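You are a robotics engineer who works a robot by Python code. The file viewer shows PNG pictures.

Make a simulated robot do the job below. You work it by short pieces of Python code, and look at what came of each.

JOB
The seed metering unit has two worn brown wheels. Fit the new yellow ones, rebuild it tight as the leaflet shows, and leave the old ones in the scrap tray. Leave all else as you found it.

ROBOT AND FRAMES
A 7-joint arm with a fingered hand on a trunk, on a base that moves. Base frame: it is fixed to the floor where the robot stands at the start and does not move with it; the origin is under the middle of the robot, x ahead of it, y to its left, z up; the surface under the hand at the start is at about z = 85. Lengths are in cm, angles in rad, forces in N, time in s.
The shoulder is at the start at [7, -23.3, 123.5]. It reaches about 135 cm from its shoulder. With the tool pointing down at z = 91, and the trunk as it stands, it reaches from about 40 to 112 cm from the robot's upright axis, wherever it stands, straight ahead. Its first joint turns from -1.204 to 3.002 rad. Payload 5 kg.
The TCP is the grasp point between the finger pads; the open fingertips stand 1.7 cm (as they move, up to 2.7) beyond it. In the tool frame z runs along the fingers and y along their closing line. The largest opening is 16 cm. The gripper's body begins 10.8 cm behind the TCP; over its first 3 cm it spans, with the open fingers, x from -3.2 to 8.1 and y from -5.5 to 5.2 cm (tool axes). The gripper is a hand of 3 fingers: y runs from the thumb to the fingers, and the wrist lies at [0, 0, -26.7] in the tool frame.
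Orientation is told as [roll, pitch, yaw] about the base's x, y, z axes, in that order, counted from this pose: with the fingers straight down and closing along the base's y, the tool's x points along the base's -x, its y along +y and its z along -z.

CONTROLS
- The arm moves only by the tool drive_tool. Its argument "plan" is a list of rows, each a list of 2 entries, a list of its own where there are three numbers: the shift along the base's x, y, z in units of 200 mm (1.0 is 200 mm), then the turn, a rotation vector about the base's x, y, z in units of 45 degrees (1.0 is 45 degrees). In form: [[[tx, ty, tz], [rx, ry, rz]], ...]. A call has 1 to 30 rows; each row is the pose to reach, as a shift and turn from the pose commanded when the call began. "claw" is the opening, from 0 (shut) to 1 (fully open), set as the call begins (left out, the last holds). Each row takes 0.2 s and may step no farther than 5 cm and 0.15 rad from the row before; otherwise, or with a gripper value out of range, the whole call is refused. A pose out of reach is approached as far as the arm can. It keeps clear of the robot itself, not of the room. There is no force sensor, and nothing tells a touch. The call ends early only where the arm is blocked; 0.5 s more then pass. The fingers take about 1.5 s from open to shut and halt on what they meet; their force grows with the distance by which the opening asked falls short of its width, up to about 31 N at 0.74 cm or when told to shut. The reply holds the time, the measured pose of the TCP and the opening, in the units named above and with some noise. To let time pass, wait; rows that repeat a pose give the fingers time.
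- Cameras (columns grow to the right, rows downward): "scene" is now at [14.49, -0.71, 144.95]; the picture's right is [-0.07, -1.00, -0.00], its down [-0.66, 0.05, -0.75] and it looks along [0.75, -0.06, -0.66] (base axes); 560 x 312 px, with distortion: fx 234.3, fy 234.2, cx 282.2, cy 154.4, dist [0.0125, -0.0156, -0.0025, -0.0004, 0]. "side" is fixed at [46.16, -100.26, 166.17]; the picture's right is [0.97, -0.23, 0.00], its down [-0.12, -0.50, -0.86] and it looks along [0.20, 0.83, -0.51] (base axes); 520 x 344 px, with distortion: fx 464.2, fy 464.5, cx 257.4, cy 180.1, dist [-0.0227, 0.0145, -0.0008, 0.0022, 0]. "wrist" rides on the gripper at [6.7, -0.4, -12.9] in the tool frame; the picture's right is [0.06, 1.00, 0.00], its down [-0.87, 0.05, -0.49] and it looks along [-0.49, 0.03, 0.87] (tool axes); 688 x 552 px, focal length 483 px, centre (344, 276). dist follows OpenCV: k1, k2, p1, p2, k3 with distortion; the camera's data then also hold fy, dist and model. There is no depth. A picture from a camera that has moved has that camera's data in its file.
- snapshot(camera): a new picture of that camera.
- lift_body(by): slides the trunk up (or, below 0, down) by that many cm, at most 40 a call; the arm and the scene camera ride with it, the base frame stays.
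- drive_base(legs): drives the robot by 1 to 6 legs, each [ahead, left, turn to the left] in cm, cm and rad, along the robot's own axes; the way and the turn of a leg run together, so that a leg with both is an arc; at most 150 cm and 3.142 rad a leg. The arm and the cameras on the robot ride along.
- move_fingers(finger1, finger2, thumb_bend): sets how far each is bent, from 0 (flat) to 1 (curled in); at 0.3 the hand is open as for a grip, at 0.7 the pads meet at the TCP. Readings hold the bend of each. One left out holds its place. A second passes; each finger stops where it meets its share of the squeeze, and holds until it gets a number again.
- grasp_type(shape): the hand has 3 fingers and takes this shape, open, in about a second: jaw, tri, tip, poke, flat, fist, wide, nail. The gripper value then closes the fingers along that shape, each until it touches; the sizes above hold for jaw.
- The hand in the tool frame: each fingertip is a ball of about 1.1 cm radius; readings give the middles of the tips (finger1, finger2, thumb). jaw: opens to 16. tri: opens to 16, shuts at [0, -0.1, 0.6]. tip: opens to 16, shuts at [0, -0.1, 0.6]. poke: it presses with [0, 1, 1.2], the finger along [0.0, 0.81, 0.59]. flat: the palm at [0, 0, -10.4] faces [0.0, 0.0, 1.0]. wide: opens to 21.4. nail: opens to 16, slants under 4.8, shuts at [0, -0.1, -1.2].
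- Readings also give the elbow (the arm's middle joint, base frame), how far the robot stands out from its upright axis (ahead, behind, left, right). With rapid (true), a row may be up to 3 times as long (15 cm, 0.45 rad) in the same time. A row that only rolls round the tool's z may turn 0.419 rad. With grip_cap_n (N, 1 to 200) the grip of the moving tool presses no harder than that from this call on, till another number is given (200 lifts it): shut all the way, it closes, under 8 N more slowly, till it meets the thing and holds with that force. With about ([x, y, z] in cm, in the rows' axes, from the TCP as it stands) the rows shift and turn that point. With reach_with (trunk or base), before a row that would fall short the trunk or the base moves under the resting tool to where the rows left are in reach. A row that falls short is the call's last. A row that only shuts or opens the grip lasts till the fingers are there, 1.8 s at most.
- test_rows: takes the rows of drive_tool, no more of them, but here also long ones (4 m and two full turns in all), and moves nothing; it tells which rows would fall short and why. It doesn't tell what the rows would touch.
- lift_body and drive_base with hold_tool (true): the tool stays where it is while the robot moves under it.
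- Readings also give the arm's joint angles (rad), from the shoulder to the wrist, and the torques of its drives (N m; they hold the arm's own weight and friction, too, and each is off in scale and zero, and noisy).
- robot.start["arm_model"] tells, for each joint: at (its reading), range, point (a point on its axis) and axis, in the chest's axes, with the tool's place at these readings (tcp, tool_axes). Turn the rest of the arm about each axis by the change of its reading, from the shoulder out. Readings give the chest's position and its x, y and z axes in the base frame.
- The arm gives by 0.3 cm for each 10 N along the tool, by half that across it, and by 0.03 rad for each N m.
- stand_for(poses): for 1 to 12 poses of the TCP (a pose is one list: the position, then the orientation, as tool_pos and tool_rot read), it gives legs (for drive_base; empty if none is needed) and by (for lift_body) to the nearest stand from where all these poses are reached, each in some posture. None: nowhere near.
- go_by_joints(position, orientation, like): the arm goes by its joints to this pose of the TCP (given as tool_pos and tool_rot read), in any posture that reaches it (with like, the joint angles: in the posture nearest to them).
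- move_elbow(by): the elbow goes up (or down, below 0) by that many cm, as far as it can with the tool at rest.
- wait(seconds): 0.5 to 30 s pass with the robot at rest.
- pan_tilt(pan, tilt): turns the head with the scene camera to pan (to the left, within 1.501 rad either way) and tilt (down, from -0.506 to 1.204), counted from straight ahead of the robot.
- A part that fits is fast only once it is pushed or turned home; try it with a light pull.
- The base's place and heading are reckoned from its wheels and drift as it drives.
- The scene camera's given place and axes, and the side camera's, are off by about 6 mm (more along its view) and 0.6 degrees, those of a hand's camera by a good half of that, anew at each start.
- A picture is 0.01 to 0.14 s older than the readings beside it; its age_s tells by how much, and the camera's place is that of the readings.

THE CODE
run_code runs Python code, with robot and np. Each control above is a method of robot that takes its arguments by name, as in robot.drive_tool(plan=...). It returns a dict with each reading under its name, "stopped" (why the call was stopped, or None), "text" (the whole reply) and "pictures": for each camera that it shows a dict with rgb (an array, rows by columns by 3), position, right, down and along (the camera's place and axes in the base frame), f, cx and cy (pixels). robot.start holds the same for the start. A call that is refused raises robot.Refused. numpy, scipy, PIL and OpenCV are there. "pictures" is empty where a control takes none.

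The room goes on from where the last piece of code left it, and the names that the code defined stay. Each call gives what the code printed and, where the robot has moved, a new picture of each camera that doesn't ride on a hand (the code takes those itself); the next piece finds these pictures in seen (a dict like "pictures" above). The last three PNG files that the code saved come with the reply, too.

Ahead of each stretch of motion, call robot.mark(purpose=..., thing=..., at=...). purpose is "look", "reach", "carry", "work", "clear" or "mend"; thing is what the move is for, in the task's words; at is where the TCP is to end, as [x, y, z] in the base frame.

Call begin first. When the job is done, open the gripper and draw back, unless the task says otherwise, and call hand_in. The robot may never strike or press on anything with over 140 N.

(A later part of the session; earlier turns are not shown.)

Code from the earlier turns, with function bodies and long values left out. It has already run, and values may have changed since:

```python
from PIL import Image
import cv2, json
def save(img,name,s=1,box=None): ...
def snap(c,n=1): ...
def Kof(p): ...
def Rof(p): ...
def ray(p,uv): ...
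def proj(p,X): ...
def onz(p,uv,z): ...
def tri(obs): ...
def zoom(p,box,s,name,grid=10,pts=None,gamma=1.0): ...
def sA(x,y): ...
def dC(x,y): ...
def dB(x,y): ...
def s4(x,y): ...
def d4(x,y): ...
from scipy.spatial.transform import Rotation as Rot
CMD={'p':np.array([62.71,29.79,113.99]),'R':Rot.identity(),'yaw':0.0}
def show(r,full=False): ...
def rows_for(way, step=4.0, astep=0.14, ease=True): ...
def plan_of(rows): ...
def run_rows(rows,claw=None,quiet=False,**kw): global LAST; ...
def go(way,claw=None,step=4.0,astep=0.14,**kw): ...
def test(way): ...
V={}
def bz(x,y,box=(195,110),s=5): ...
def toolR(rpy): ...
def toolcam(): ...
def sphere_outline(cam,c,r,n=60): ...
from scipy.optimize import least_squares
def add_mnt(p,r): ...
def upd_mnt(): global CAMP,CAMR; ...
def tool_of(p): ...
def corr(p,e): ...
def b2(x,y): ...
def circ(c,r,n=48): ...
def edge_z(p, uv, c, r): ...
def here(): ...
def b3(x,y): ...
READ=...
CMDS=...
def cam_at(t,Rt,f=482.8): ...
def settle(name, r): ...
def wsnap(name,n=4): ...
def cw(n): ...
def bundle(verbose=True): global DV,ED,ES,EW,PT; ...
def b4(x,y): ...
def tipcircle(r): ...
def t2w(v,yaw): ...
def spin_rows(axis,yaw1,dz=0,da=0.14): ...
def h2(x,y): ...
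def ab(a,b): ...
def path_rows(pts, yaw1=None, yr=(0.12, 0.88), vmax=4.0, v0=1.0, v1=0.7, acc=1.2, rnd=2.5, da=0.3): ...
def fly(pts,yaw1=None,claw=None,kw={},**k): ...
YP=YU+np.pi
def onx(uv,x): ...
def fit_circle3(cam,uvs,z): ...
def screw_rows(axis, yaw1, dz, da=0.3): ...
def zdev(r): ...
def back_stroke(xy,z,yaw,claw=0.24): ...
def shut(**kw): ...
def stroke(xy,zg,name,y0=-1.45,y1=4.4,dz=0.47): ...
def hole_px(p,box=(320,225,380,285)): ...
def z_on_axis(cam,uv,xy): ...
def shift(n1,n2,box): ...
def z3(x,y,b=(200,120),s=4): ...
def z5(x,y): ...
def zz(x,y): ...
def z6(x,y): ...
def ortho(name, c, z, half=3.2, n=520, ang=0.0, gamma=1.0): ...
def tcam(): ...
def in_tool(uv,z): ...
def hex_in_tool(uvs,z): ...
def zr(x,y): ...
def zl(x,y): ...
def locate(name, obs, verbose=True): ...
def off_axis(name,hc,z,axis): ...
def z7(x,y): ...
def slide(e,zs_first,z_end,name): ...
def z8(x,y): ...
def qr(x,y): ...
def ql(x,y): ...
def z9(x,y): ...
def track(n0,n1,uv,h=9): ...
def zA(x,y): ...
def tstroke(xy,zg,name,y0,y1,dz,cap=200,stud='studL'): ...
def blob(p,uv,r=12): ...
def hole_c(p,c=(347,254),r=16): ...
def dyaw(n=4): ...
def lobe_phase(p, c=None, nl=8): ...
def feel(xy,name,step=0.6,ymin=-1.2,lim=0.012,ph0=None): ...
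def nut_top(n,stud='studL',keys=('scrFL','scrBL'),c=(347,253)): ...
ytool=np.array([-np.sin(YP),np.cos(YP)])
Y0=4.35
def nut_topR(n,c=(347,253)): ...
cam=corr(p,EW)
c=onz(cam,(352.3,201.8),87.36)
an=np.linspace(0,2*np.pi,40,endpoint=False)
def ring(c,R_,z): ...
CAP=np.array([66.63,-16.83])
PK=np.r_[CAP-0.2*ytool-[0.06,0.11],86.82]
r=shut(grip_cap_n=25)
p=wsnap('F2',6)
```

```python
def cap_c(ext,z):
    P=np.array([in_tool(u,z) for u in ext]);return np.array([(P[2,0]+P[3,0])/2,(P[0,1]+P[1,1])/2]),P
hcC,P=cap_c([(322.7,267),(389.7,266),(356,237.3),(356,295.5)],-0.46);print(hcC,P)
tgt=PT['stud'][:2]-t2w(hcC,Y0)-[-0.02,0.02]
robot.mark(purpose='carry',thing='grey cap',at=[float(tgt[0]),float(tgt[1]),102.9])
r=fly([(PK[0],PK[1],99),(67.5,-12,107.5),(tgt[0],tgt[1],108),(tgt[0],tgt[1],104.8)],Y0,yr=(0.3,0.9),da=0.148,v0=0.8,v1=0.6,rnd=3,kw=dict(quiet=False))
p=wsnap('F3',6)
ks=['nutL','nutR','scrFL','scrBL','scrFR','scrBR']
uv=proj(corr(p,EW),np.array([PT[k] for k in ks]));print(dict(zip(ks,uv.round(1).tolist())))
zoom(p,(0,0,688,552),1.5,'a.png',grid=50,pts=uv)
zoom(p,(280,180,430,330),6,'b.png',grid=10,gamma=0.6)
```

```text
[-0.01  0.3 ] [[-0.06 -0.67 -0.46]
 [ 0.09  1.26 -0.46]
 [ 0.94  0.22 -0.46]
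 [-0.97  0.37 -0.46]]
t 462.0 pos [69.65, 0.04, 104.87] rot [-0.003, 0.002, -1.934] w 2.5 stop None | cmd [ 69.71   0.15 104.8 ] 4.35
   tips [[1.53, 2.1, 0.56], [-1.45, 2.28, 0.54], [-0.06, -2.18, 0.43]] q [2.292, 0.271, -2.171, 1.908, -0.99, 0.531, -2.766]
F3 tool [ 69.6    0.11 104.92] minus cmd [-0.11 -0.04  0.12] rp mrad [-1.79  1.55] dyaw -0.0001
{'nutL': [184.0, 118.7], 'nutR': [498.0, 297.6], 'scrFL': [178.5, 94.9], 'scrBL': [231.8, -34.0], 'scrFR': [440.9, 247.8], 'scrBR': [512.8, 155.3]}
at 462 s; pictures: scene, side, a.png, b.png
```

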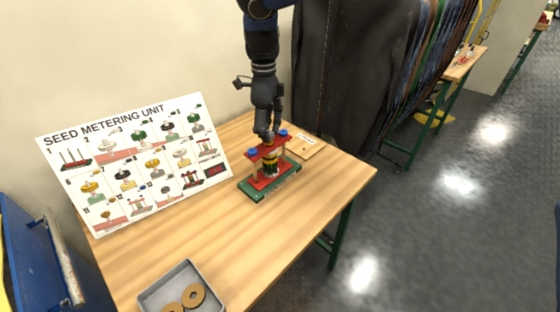

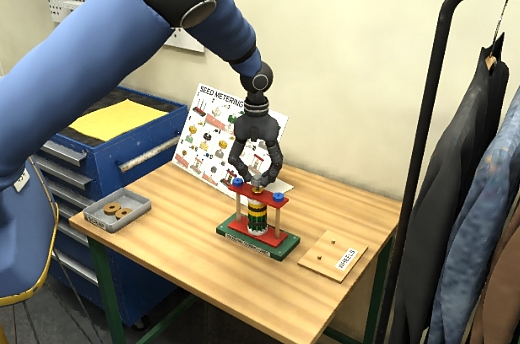

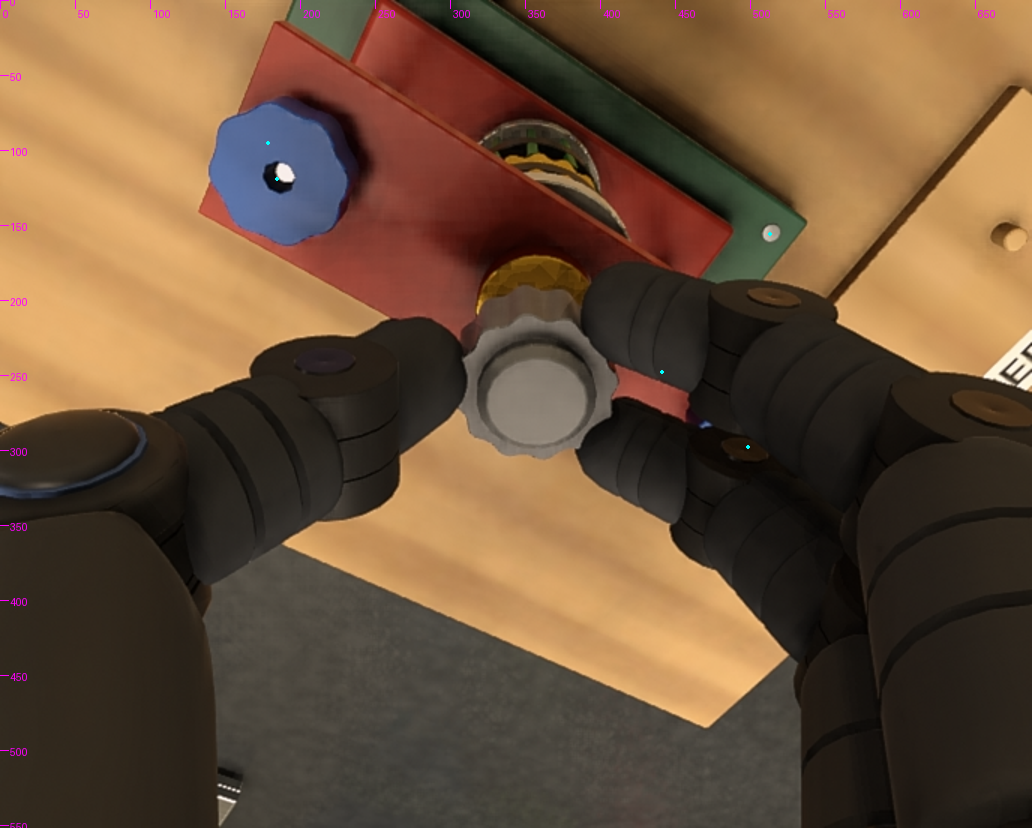

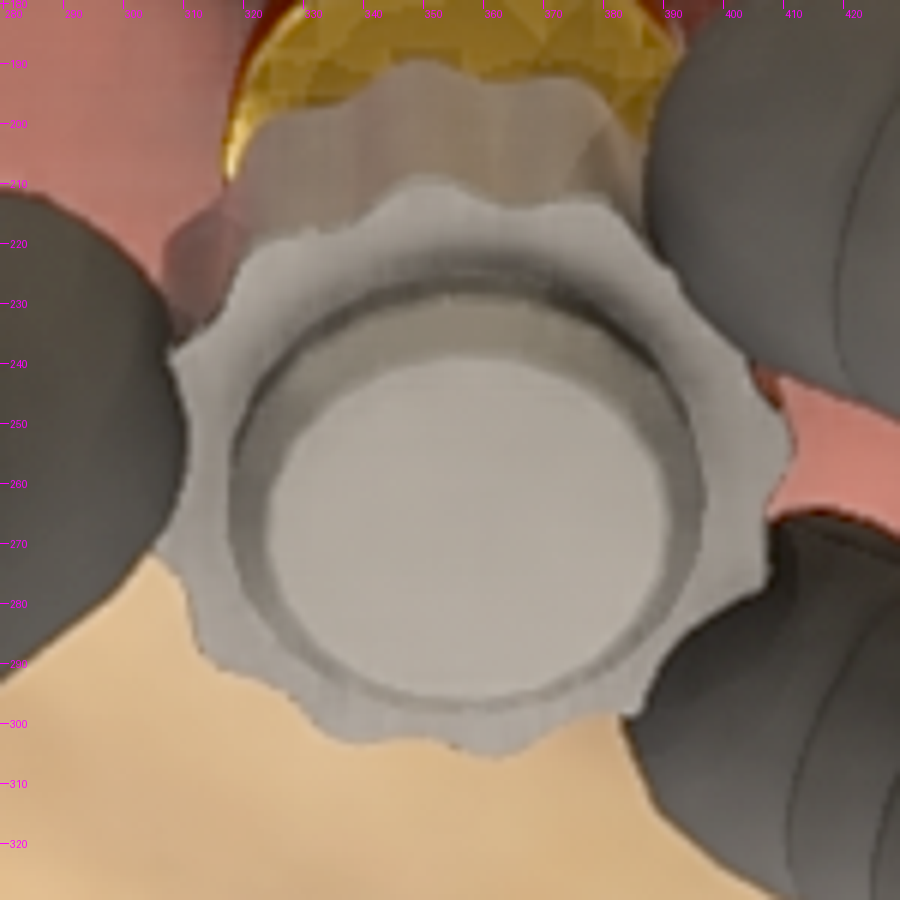

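```python
p=V['F3']
PT['nutL']=np.array([65.67,4.91,101.77])
hL=hole_c(p,(186,118));sb=blob(p,(514,155),10);print(hL,sb)
locate('F3',[('nutL',hL),('scrBR',sb)])
hcC,P=cap_c([(323.6,267),(390.7,266),(357,238.3),(357,295.7)],-0.46);print(hcC)
print('off',off_axis('F3',hcC,1.8,PT['stud']))
cam=cw('F3')
zoom(p,(300,155,410,230),8,'a.png',grid=10,pts=np.vstack([proj(cam,ring(PT['stud'],1.38,101.1))]),gamma=0.7)
zoom(p,(160,95,215,145),12,'b.png',grid=10,pts=[hL])
```

```text
[186.12 117.52] [513.73 155.02]
F3 true [ 69.53   0.12 104.95] dev [-0.18 -0.03  0.15] res [[-0.3, 0.1], [0.1, -0.1]]
[-0.03  0.33]
off [0.14 0.07]
at 462 s; pictures: a.png, b.png
```

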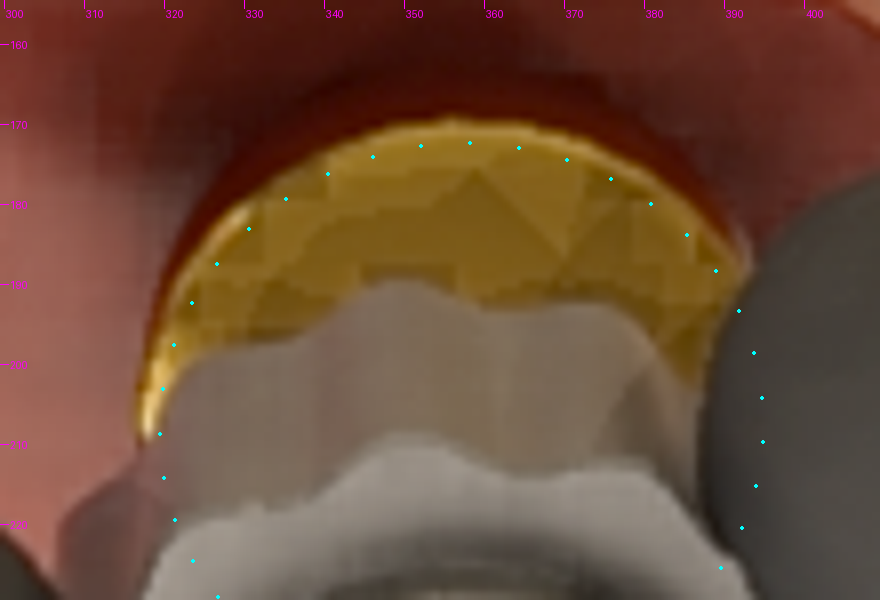

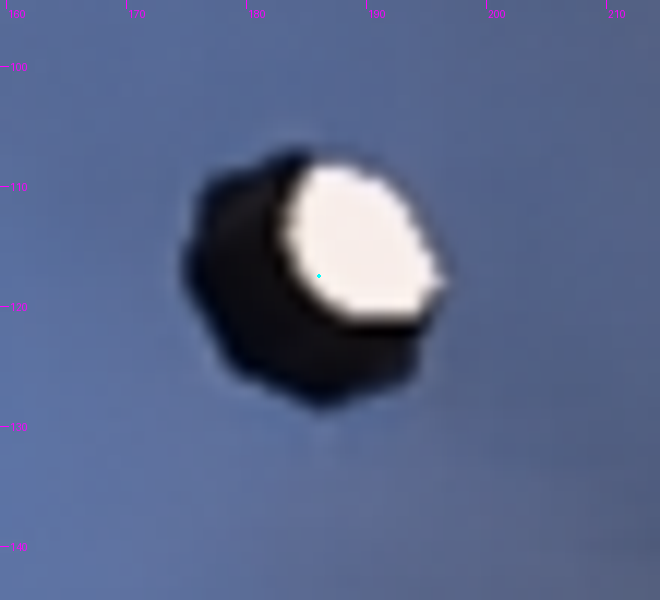

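```python
def cap_top_px(p,c0=(357,267)):
    # centre of the cap's flat top by the edge of its lighter face
    g=cv2.GaussianBlur(p['rgb'].astype(np.float32).mean(2),(0,0),0.7);pts=[]
    for a in np.linspace(0,2*np.pi,72,endpoint=False):
        s=np.linspace(0.86,1.1,40);u=(c0[0]+33.5*s*np.cos(a)).astype(np.float32);v=(c0[1]+28.8*s*np.sin(a)).astype(np.float32)
        w=cv2.remap(g,u[None],v[None],cv2.INTER_LINEAR)[0];d=np.abs(np.gradient(w));i=np.argmax(d);pts.append((u[i],v[i]))
    pts=np.array(pts)
    s=least_squares(lambda x:(np.hypot((pts[:,0]-x[0])/33.5,(pts[:,1]-x[1])/28.8)-x[2])*30,[c0[0],c0[1],1],loss='soft_l1',f_scale=0.5)
    return s.x.round(3)
print(cap_top_px(V['F3']))
def cap_state(n):
    p=V[n];cam=corr(p,EW)
    u=proj(cam,np.array([PT['nutL'],PT['scrBR']]))
    hL=hole_c(p,tuple(int(round(x)) for x in u[0]+[1,0]),r=19);sb=blob(p,u[1],10)
    locate(n,[('nutL',hL),('scrBR',sb)]);c=cap_top_px(p)
    print('cap px',c,'off',off_axis(n,hcC,1.8,PT['stud']),'top by axis',round(z_on_axis(cw(n),c[:2],PT['stud']),2),'top by hand',round(V[n]['T'][2]+0.46,2))
q=CMD['p'].copy();q[:2]+=[0.10,0.05]
r=run_rows([(np.r_[q[:2],z],Y0) for z in (104.65,104.4,104.15,103.9,103.65)],quiet=True);print(r['joint torques'])
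p=wsnap('F4',5);cap_state('F4')
zoom(p,(200,130,520,400),3,'a.png',grid=20)
```

```text
[357.36 267.55   0.99]
[44.99, 3.7, 11.45, -9.55, -0.36, -1.05, -0.84]
F4 tool [ 69.8    0.2  103.95] minus cmd [-0.01  0.    0.3 ] rp mrad [-4.7   1.11] dyaw -0.0003
F4 true [ 69.76   0.28 103.99] dev [-0.05  0.08  0.34] res [[-0.3, -0.0], [0.3, -0.1]]
cap px [356.9  267.91   0.99] off [-0.08 -0.09] top by axis 104.25 top by hand 104.45
at 463 s; pictures: scene, side, a.png
```

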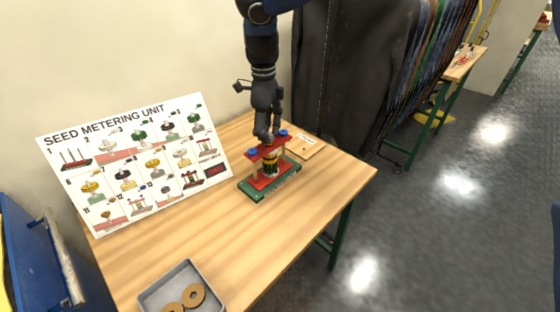

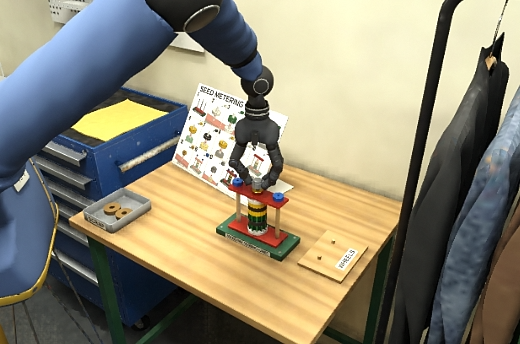

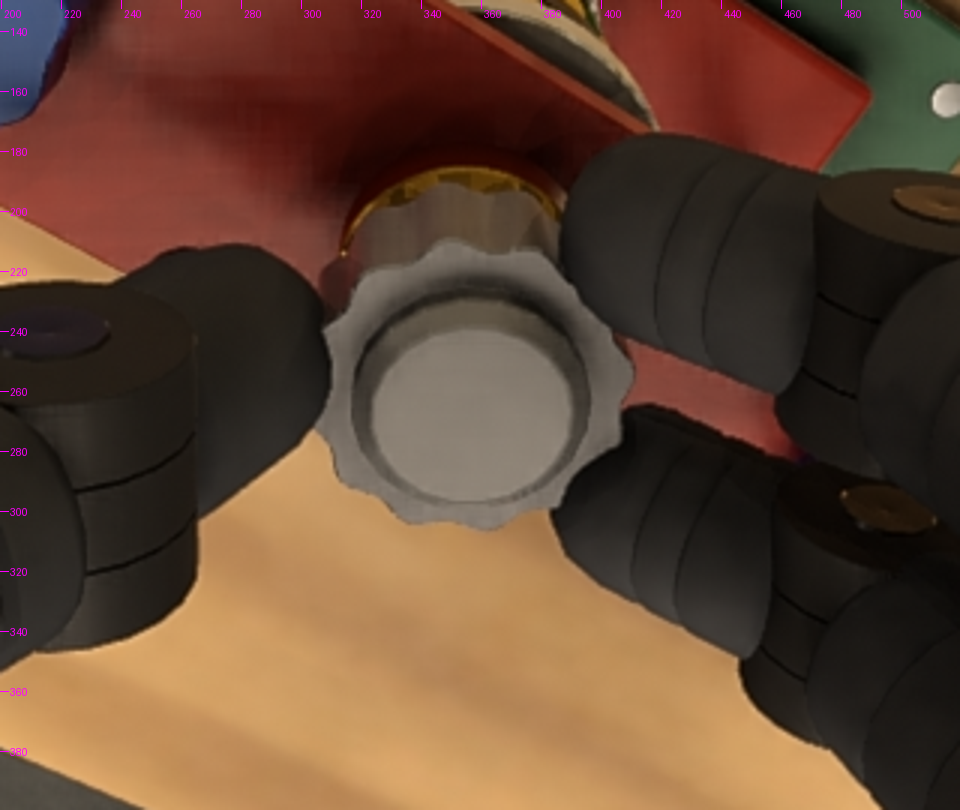

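```python
q=CMD['p'].copy();q[:2]+=[-0.06,-0.06]
r=run_rows([(np.r_[q[:2],z],Y0) for z in (103.5,103.3,103.1)],quiet=True);print(r['joint torques'])
p=wsnap('F5',5);cap_state('F5')
zoom(p,(200,130,520,400),3,'a.png',grid=20)
```

```text
[41.52, 1.32, 10.51, -7.7, -0.9, -0.6, -1.07]
F5 tool [ 69.77   0.15 103.7 ] minus cmd [0.02 0.02 0.6 ] rp mrad [-2.83  3.31] dyaw -0.001
F5 true [ 69.73   0.25 103.68] dev [-0.02  0.11  0.58] res [[-0.1, -0.1], [-0.1, -0.2]]
cap px [356.78 268.39   0.99] off [-0.06 -0.06] top by axis 104.04 top by hand 104.14
at 464 s; pictures: scene, side, a.png
```

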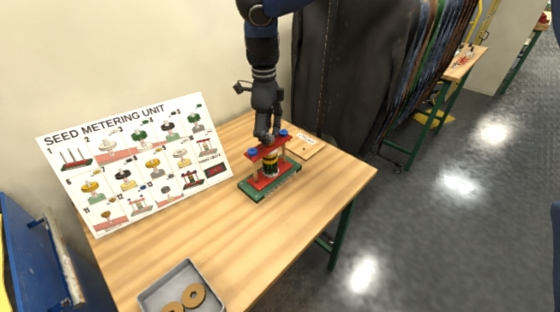

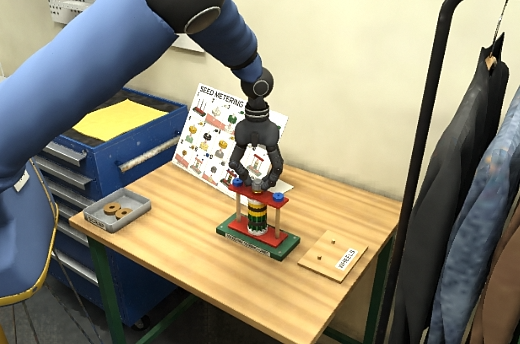

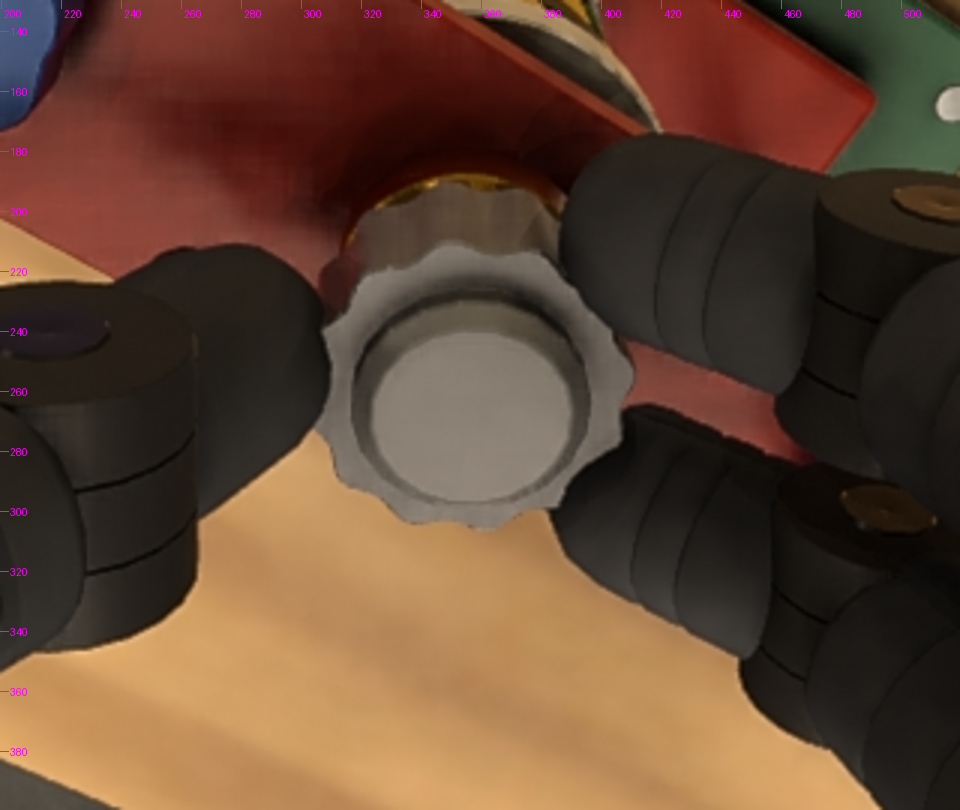

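```python
for k in V:
    try:
        t=V[k]['t']
        if np.linalg.norm(t[:2]-PT['stud'][:2])<1.0 and t[2]<110 and READ.get(k,{}).get('time',0)<90:
            e=Rot.from_matrix(V[k]['Rt']@np.diag([-1.,1,-1])).as_euler('xyz');print(k,t,CMDS.get(k),e[2].round(3),READ.get(k,{}).get('time'),READ.get(k,{}).get('joint torques'),READ.get(k,{}).get('width'))
    except Exception as ex: pass
print(list(V.keys())[:40])
```

```text
a2 [ 69.38  -0.33 108.55] [ 69.39  -0.35 108.53] -1.146 None None None
a3 [ 70.15  -0.15 102.13] [ 70.15  -0.17 102.1 ] -1.347 5.4 [49.26, 0.71, 15.96, -8.84, -0.02, -0.23, -1.43] 5.36
a4 [ 70.18  -0.16 102.14] [ 70.15  -0.17 102.1 ] -1.347 7.3 [49.5, 1.0, 15.79, -7.3, -0.19, 0.11, -0.94] 2.84
a5 [ 70.27   0.25 102.13] [ 70.08   0.29 102.18] 0.251 10.1 [49.91, 1.96, 15.58, -11.97, 1.28, -0.57, -0.94] 2.66
a6 [ 69.89   0.29 102.4 ] [ 69.75   0.24 102.26] 1.561 12.5 [49.49, 2.13, 13.05, -10.83, 0.29, -0.48, -0.9] 2.67
a7 [ 69.94  -0.18 102.73] [ 70.09  -0.19 102.66] -1.879 14.9 [47.43, 4.04, 11.21, -13.24, 0.84, -1.1, -1.07] 2.67
a8 [ 70.07  -0.15 103.14] [ 70.09  -0.19 103.06] -1.881 15.5 [45.48, 3.95, 12.62, -12.77, 0.65, -0.89, -0.72] 2.66
['a1', 'a2', 'w0', 'a3', 'a3b', 'a4', 'a5', 'a6', 'a7', 'a8', 'b1', 'b2', 'b3', 'c1', 'c2', 'c3', 'c4', 'c5', 'c6', 'c7', 'c8', 'd0a', 'd0b', 'd1a', 'd1b', 'd2', 'e0a', 'e0b', 'f1', 'f2', 'g1', 'h0a', 'h0b', 'h1a', 'h1b', 'h2a', 'h2b', 'h3a', 'h3b', 'i1']
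at 464 s; pictures: none, as the robot has not moved
```

```python
ims=[]
for n in ['a3','a4','a5','a6','a7','a8']:
    g=V[n]['rgb'][170:330,280:440]
    g=(255*(g/255.)**0.7).astype(np.uint8)
    ims.append(cv2.resize(g,None,fx=3,fy=3,interpolation=cv2.INTER_CUBIC))
Image.fromarray(np.vstack([np.hstack(ims[:3]),np.hstack(ims[3:])])).save('a.png')
s=snap('scene',8);zoom(s,(85,165,240,245),8,'b.png',grid=0)
import os;print([f for f in os.listdir('.') if f.endswith('.png')][:80])
```

```text
['si.png', 'a.png', 'c.png', 'sc.png', 'w.png', 'b.png']
at 464 s; pictures: a.png, b.png
```

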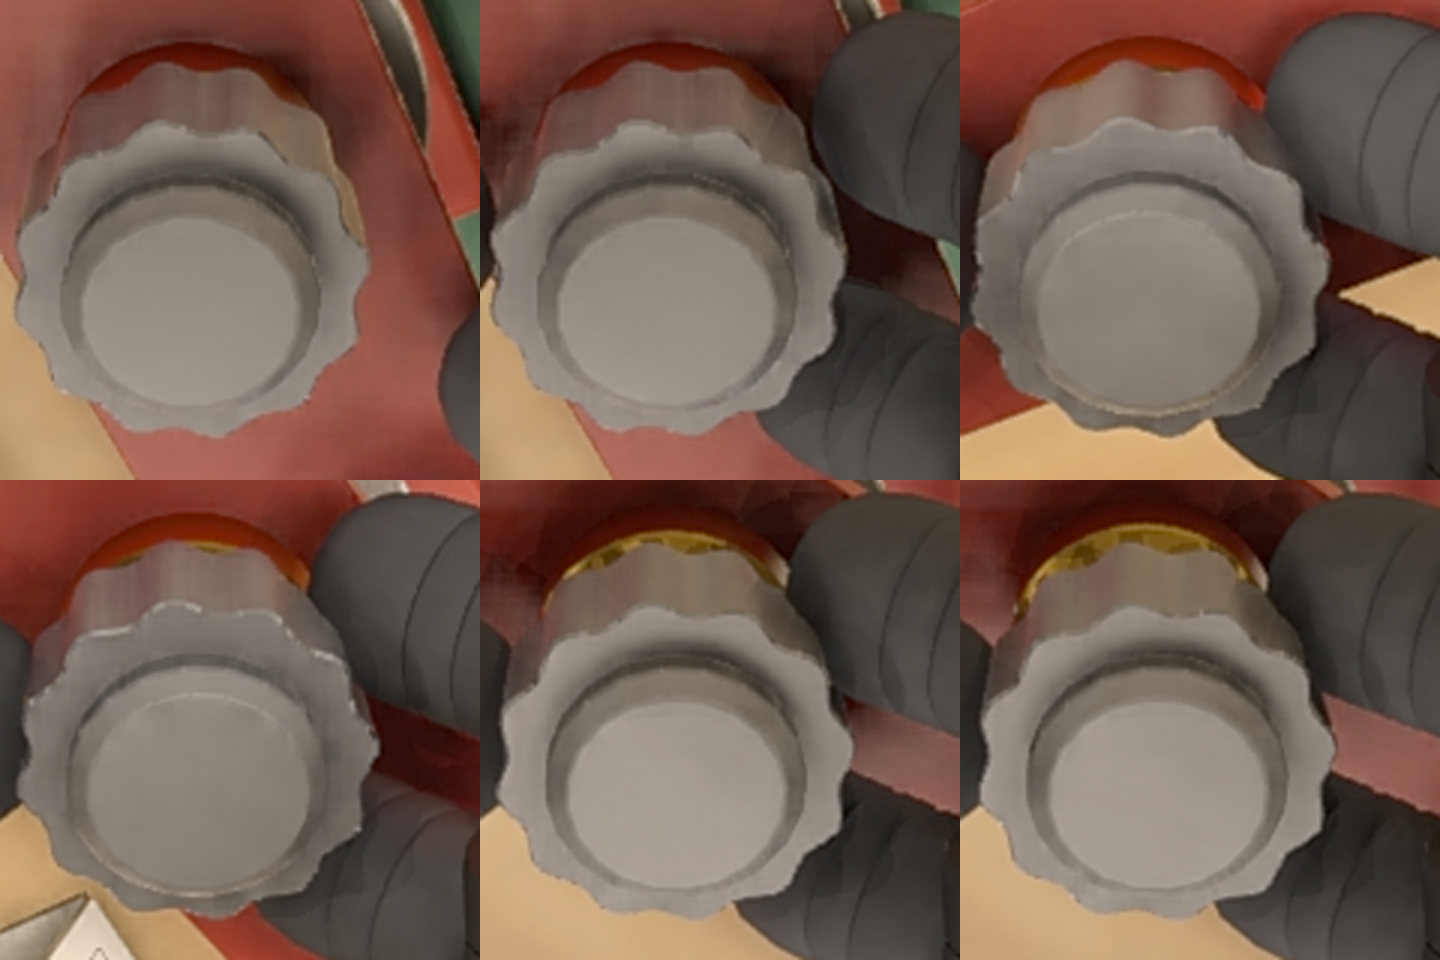

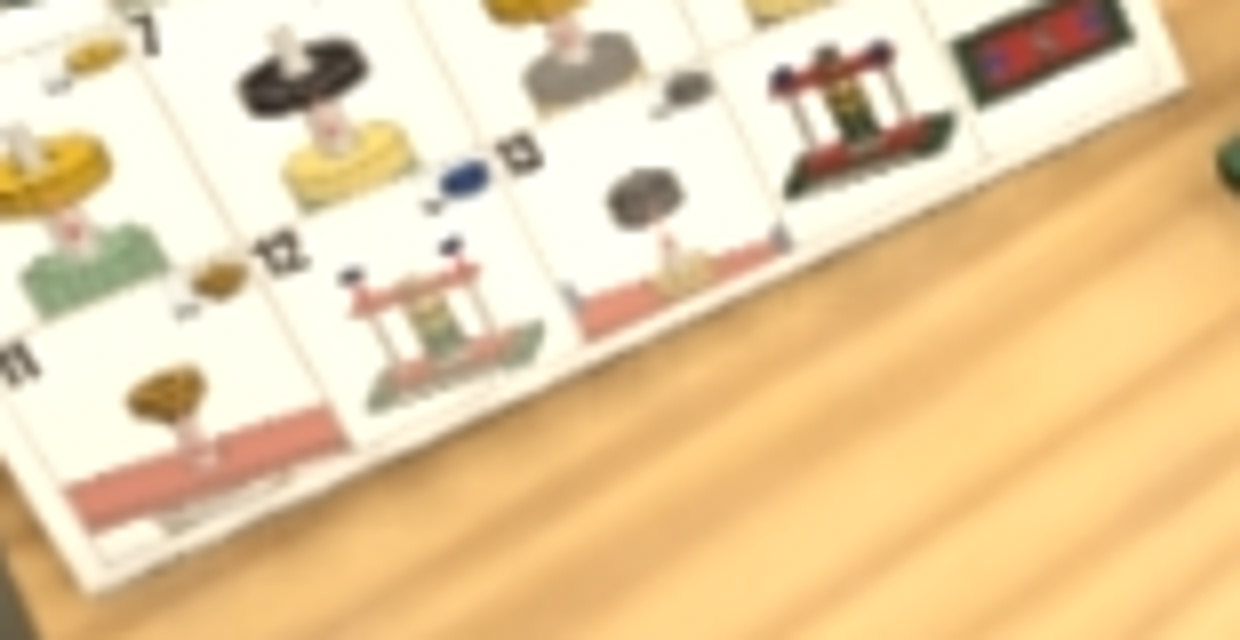

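```python
robot.mark(purpose='work',thing='grey cap',at=[69.97,0.05,102.9])
AXC=CMD['p'][:2]+t2w(hcC,Y0);print(AXC)
AXC=AXC+[-0.04,-0.02]
r=run_rows(screw_rows(AXC,Y0-2.8,-0.15,da=0.35),quiet=False);print(zdev(r),r['joint torques'])
p=wsnap('F6',5);cam=corr(p,EW);c=cap_top_px(p);print(c,z_on_axis(cam,c[:2],PT['stud']))
ks=['nutL','nutR','scrFL','scrBL','scrFR','scrBR']
uv=proj(cam,np.array([PT[k] for k in ks]));print(dict(zip(ks,uv.round(1).tolist())))
zoom(p,(0,0,688,552),1.5,'b.png',grid=50,pts=uv)
zoom(p,(200,130,520,400),3,'a.png',grid=20)
```

```text
[70.05 -0.01]
t 466.3 pos [70.26, -0.3, 103.19] rot [0.002, -0.005, 1.551] w 2.49 stop None | cmd [ 70.3   -0.09 102.95] 1.55
   tips [[1.59, 2.16, 0.55], [-1.45, 2.28, 0.54], [-0.06, -2.25, 0.41]] q [2.11, 0.346, -1.958, 1.876, -1.232, 0.422, -0.047]
0.2888215704960686 [47.9, 0.44, 14.06, -10.29, -0.24, -0.76, -0.91]
F6 tool [ 70.31  -0.21 103.24] minus cmd [ 0.01 -0.11  0.29] rp mrad [ 3.35 -5.16] dyaw 0.0024
[357.91 268.05   1.02] 103.30138574593616
{'nutL': [461.3, 365.2], 'nutR': [208.3, 80.0], 'scrFL': [489.9, 217.3], 'scrBL': [394.5, 281.9], 'scrFR': [284.0, -72.1], 'scrBR': [179.1, 37.0]}
at 466 s; pictures: scene, side, b.png, a.png
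```

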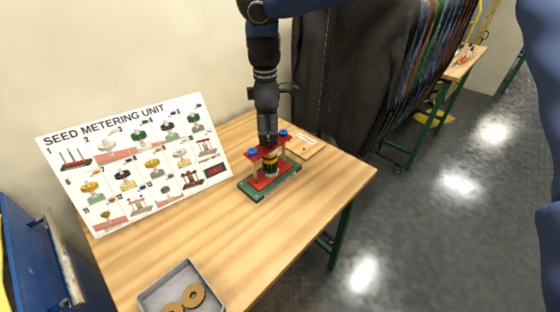

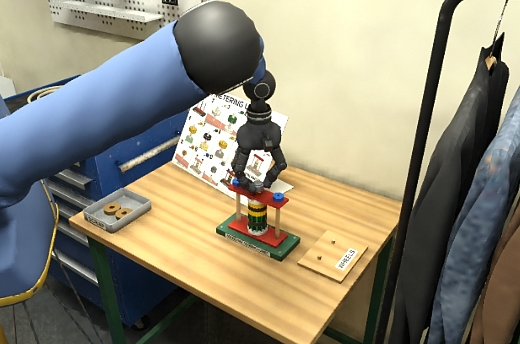

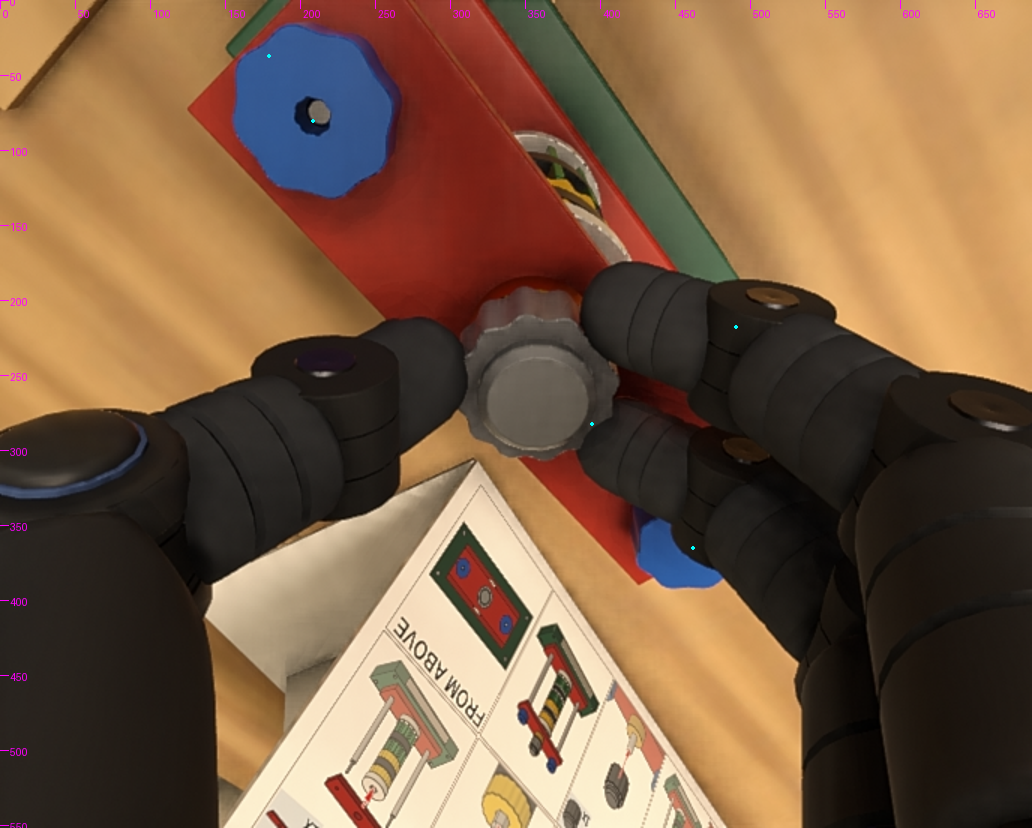

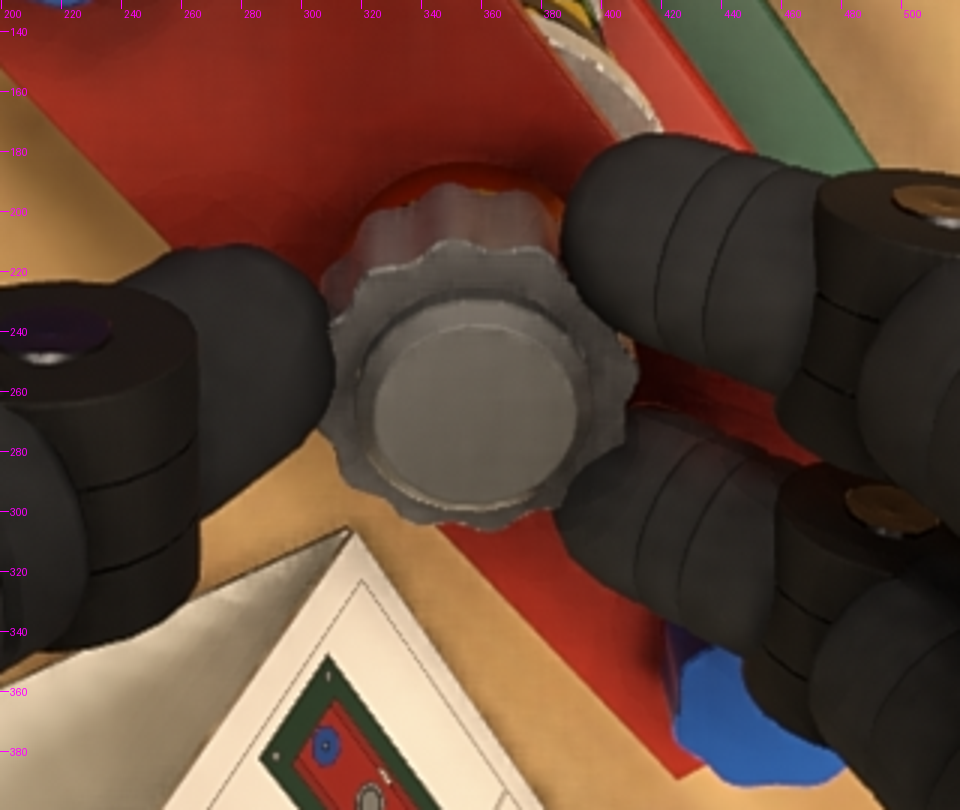

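```python
AXC=AXC+[-0.03,0.05]
q=CMD['p'].copy();q[:2]+=[-0.03,0.05];C0=dict(CMD);CMD['p']=q
rows=screw_rows(AXC,-0.6,-0.5,da=0.3);CMD.update(C0)
r=run_rows(rows,quiet=False);print(zdev(r),r['joint torques'])
p=wsnap('F7',5);cam=corr(p,EW);c=cap_top_px(p);print(c,z_on_axis(cam,c[:2],PT['stud']))
uv=proj(cam,np.array([PT[k] for k in ks]));print(dict(zip(ks,uv.round(1).tolist())))
zoom(p,(0,0,688,552),1.5,'b.png',grid=50,pts=uv)
zoom(p,(200,130,520,400),3,'a.png',grid=20)
```

```text
t 468.5 pos [69.74, -0.16, 102.97] rot [0.002, 0.007, -0.596] w 2.51 stop None | cmd [ 69.76  -0.19 102.45] -0.6
   tips [[1.52, 2.09, 0.46], [-1.45, 2.28, 0.54], [-0.06, -2.25, 0.41]] q [2.1, 0.351, -1.946, 1.887, -1.239, 0.414, 2.11]
0.4830426807306196 [46.0, 2.42, 11.09, -9.9, 0.04, -1.69, -1.25]
F7 tool [ 69.66  -0.2  102.93] minus cmd [-0.1  -0.01  0.48] rp mrad [3.13 6.17] dyaw 0.0039
[356.4  267.6    1.02] 103.19832421423993
{'nutL': [438.1, 30.0], 'nutR': [302.8, 392.6], 'scrFL': [338.0, -83.2], 'scrBL': [482.3, -26.1], 'scrFR': [249.4, 262.4], 'scrBR': [357.6, 291.5]}
at 468 s; pictures: scene, side, b.png, a.png
```

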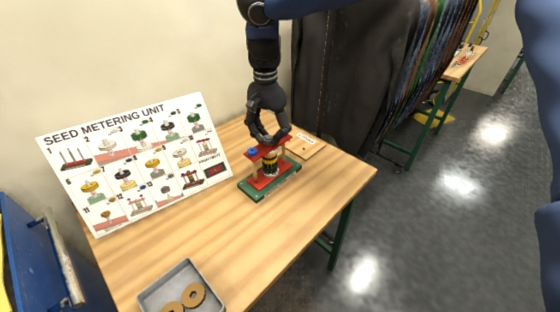

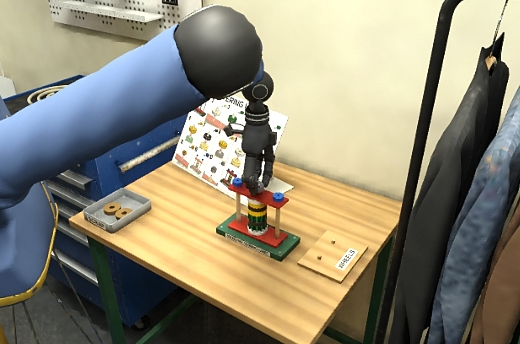

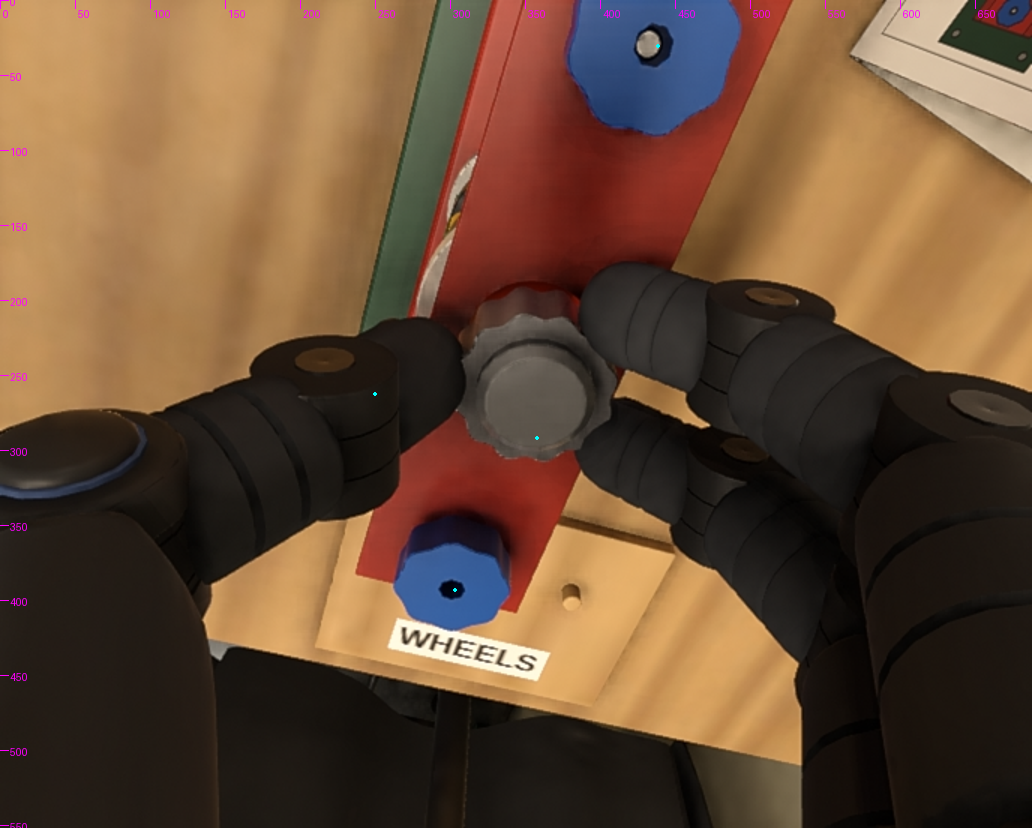

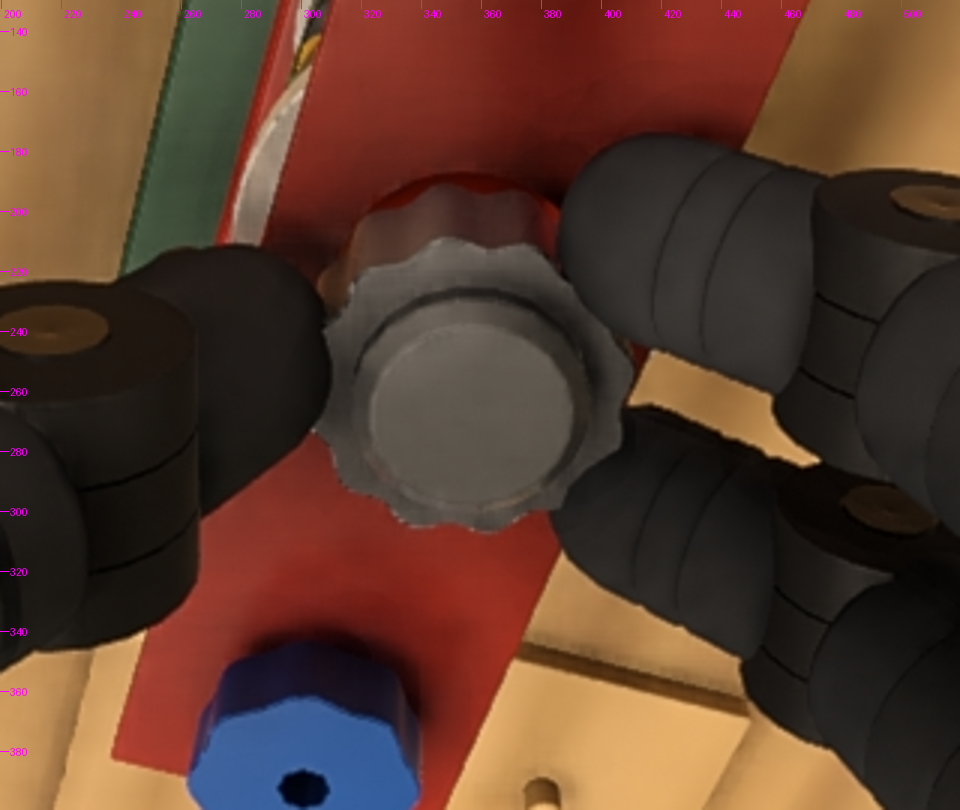

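```python
r=run_rows(screw_rows(AXC,-1.33,-0.4,da=0.2),quiet=False);print(zdev(r),r['joint torques'])
p=wsnap('F8',6);cam=corr(p,EW);c=cap_top_px(p);print(c,z_on_axis(cam,c[:2],PT['stud']))
uv=proj(cam,np.array([PT[k] for k in ks]));print(dict(zip(ks,uv.round(1).tolist())))
zoom(p,(0,0,688,552),1.5,'b.png',grid=50,pts=uv)
zoom(V['a4'],(0,0,688,552),1.5,'c.png',grid=50)
zoom(p,(200,130,520,400),3,'a.png',grid=20)
```

```text
t 469.7 pos [69.84, 0.12, 102.86] rot [0.006, 0.004, -1.324] w 2.54 stop None | cmd [ 69.67   0.01 102.05] -1.33
   tips [[1.59, 2.01, 0.55], [-1.58, 2.35, 0.53], [-0.01, -2.26, 0.43]] q [2.094, 0.351, -1.943, 1.892, -1.239, 0.401, 2.841]
0.8713496148246236 [38.93, 1.28, 7.76, -6.69, -0.71, -1.02, -0.76]
F8 tool [ 69.71   0.12 102.92] minus cmd [0.03 0.11 0.87] rp mrad [6.05 4.23] dyaw 0.0074
[356.02 269.16   1.01] 103.2883058199031
{'nutL': [253.9, 40.0], 'nutR': [419.9, 387.2], 'scrFL': [200.8, -9.9], 'scrBL': [337.4, -84.7], 'scrFR': [352.7, 291.9], 'scrBR': [458.4, 251.0]}
at 470 s; pictures: scene, side, b.png, c.png, a.png
```

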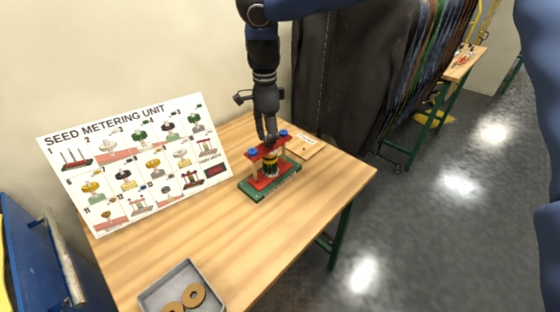

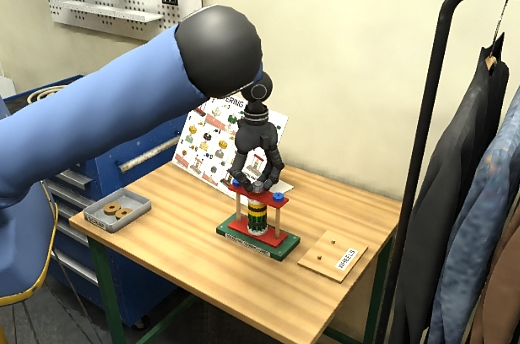

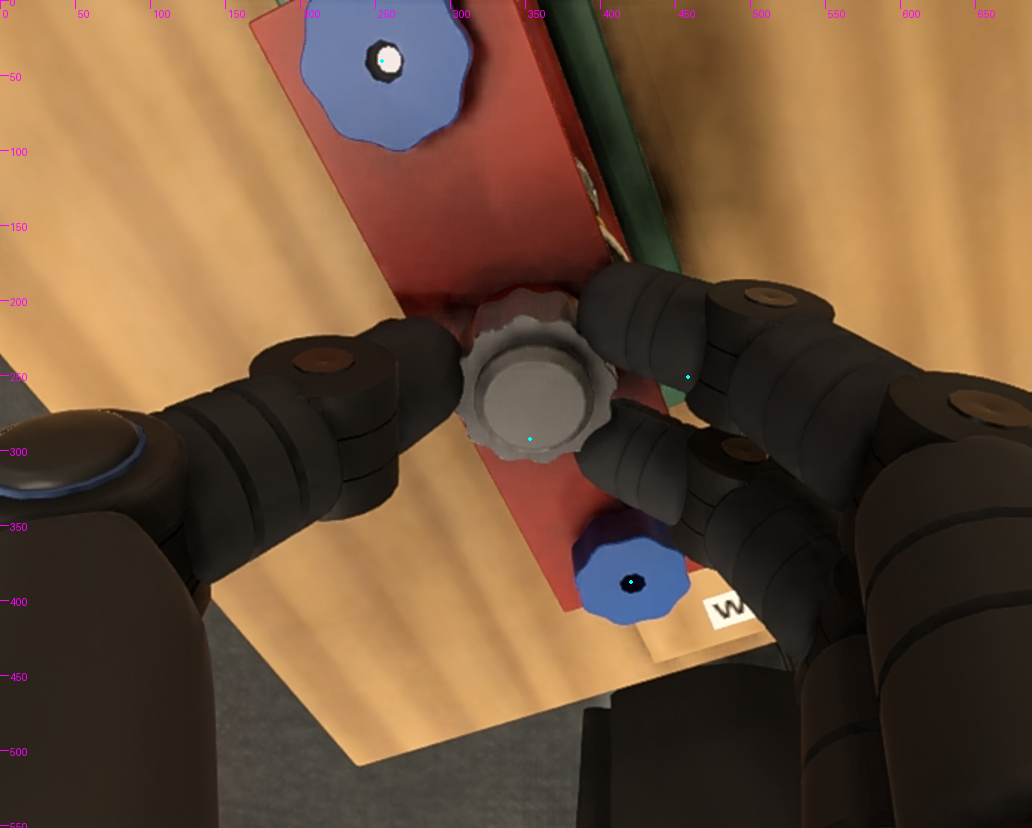

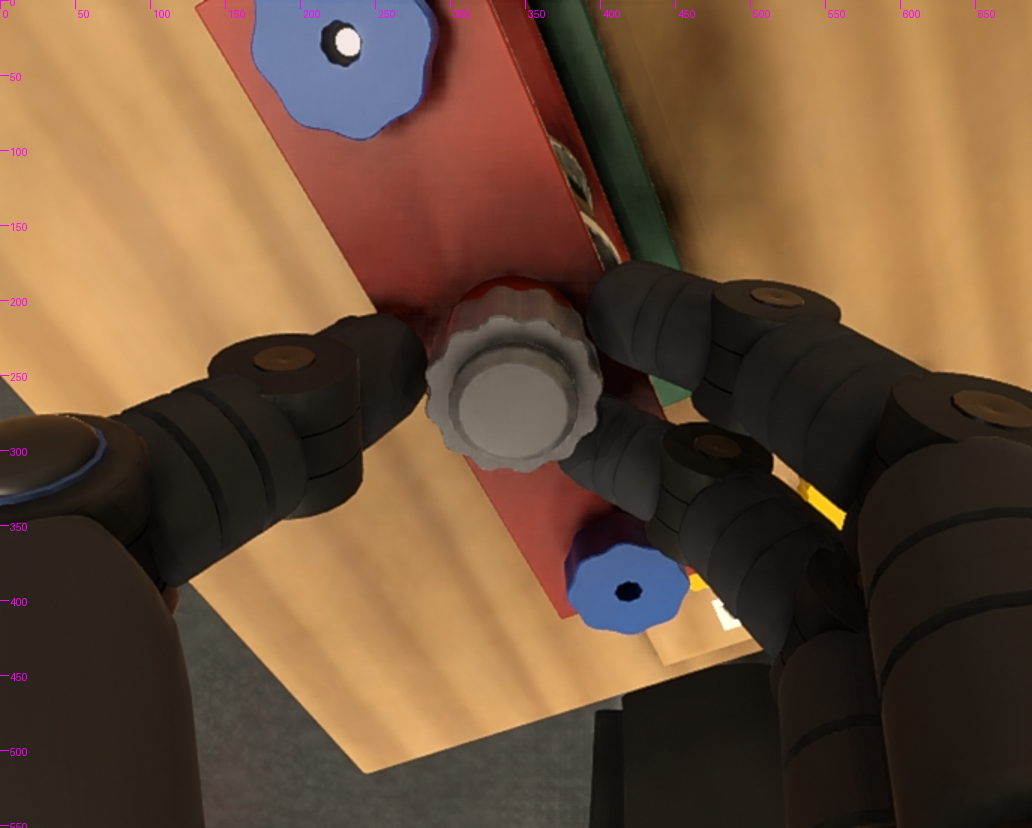

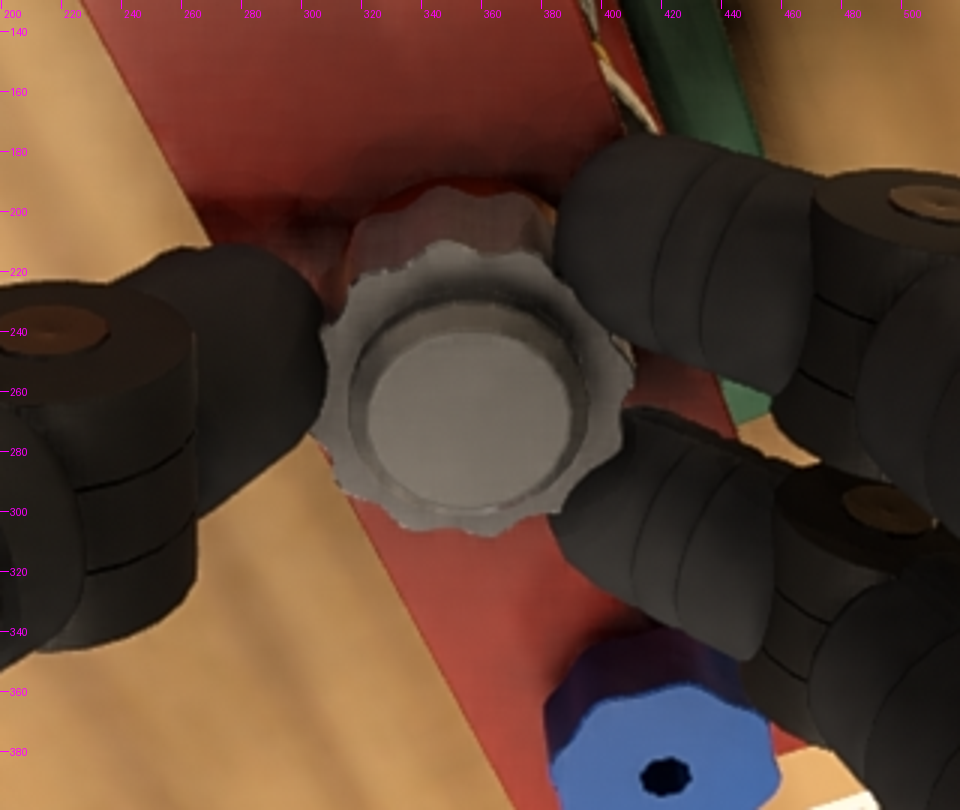

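```python
PT['nutR']=np.array([74.26,-4.79,101.77])
def cap_fit(p,c0,sc=1.0):
    g=cv2.GaussianBlur(p['rgb'].astype(np.float32).mean(2),(0,0),0.7);pts=[]
    for a in np.linspace(0,2*np.pi,72,endpoint=False):
        s=np.linspace(0.88,1.08,40)*sc;u=(c0[0]+33.5*s*np.cos(a)).astype(np.float32);v=(c0[1]+28.8*s*np.sin(a)).astype(np.float32)
        w=cv2.remap(g,u[None],v[None],cv2.INTER_LINEAR)[0];d=-np.gradient(w);i=np.argmax(d);pts.append((u[i],v[i]))
    pts=np.array(pts)
    s=least_squares(lambda x:(np.hypot((pts[:,0]-x[0])/33.5,(pts[:,1]-x[1])/28.8)-x[2])*30,[c0[0],c0[1],sc],loss='soft_l1',f_scale=0.5)
    return s.x.round(3)
for n,uL,uR,c0,sc in [('a3',(228,29),(419,394),(343,273),1.08),('a4',(228,29),(419,394),(342,273),1.08),('F8',(256,41),(421,389),(356,269),1),('F7',(436,30),(301,393),(356,268),1)]:
    p=V[n];hL=hole_c(p,uL,r=20);hR=hole_c(p,uR,r=14)
    locate(n,[('nutL',hL),('nutR',hR)]);c=cap_fit(p,c0,sc);cam=cw(n)
    print(n,hL.round(1),hR.round(1),c,'z',round(z_on_axis(cam,c[:2],PT['stud']),3),'xy at 103.36',onz(cam,c[:2],103.36), 'dist*scale',round(np.linalg.norm(cam['position']-[69.97,0.05,103.36])*c[2],3))
```

```text
a3 true [ 70.11  -0.12 102.1 ] dev [-0.04  0.04 -0.  ] res [[-0.0, -0.0], [-0.1, -0.1]]
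a3 [228.6  28.9] [419.3 394.2] [343.04 273.63   1.08] z 103.357 xy at 103.36 [ 69.97   0.05 103.36] dist*scale 14.2
a4 true [ 70.14  -0.12 102.11] dev [-0.01  0.05  0.01] res [[0.0, -0.1], [-0.1, -0.1]]
a4 [227.3  28.6] [418.4 393.8] [341.73 273.22   1.08] z 103.355 xy at 103.36 [ 69.97   0.05 103.36] dist*scale 14.218
F8 true [ 69.65   0.12 102.88] dev [-0.02  0.1   0.83] res [[-0.0, 0.1], [-0.1, -0.2]]
F8 [255.9  40.6] [421.3 388.5] [356.01 269.1    1.01] z 103.206 xy at 103.36 [ 69.95   0.13 103.36] dist*scale 14.166
F7 true [ 69.7   -0.14 102.93] dev [-0.06  0.05  0.48] res [[0.1, 0.1], [0.1, -0.1]]
F7 [435.   29.9] [300.7 392.6] [356.3  267.35   1.02] z 103.187 xy at 103.36 [ 69.89   0.1  103.36] dist*scale 14.339
at 470 s; pictures: none, as the robot has not moved
```

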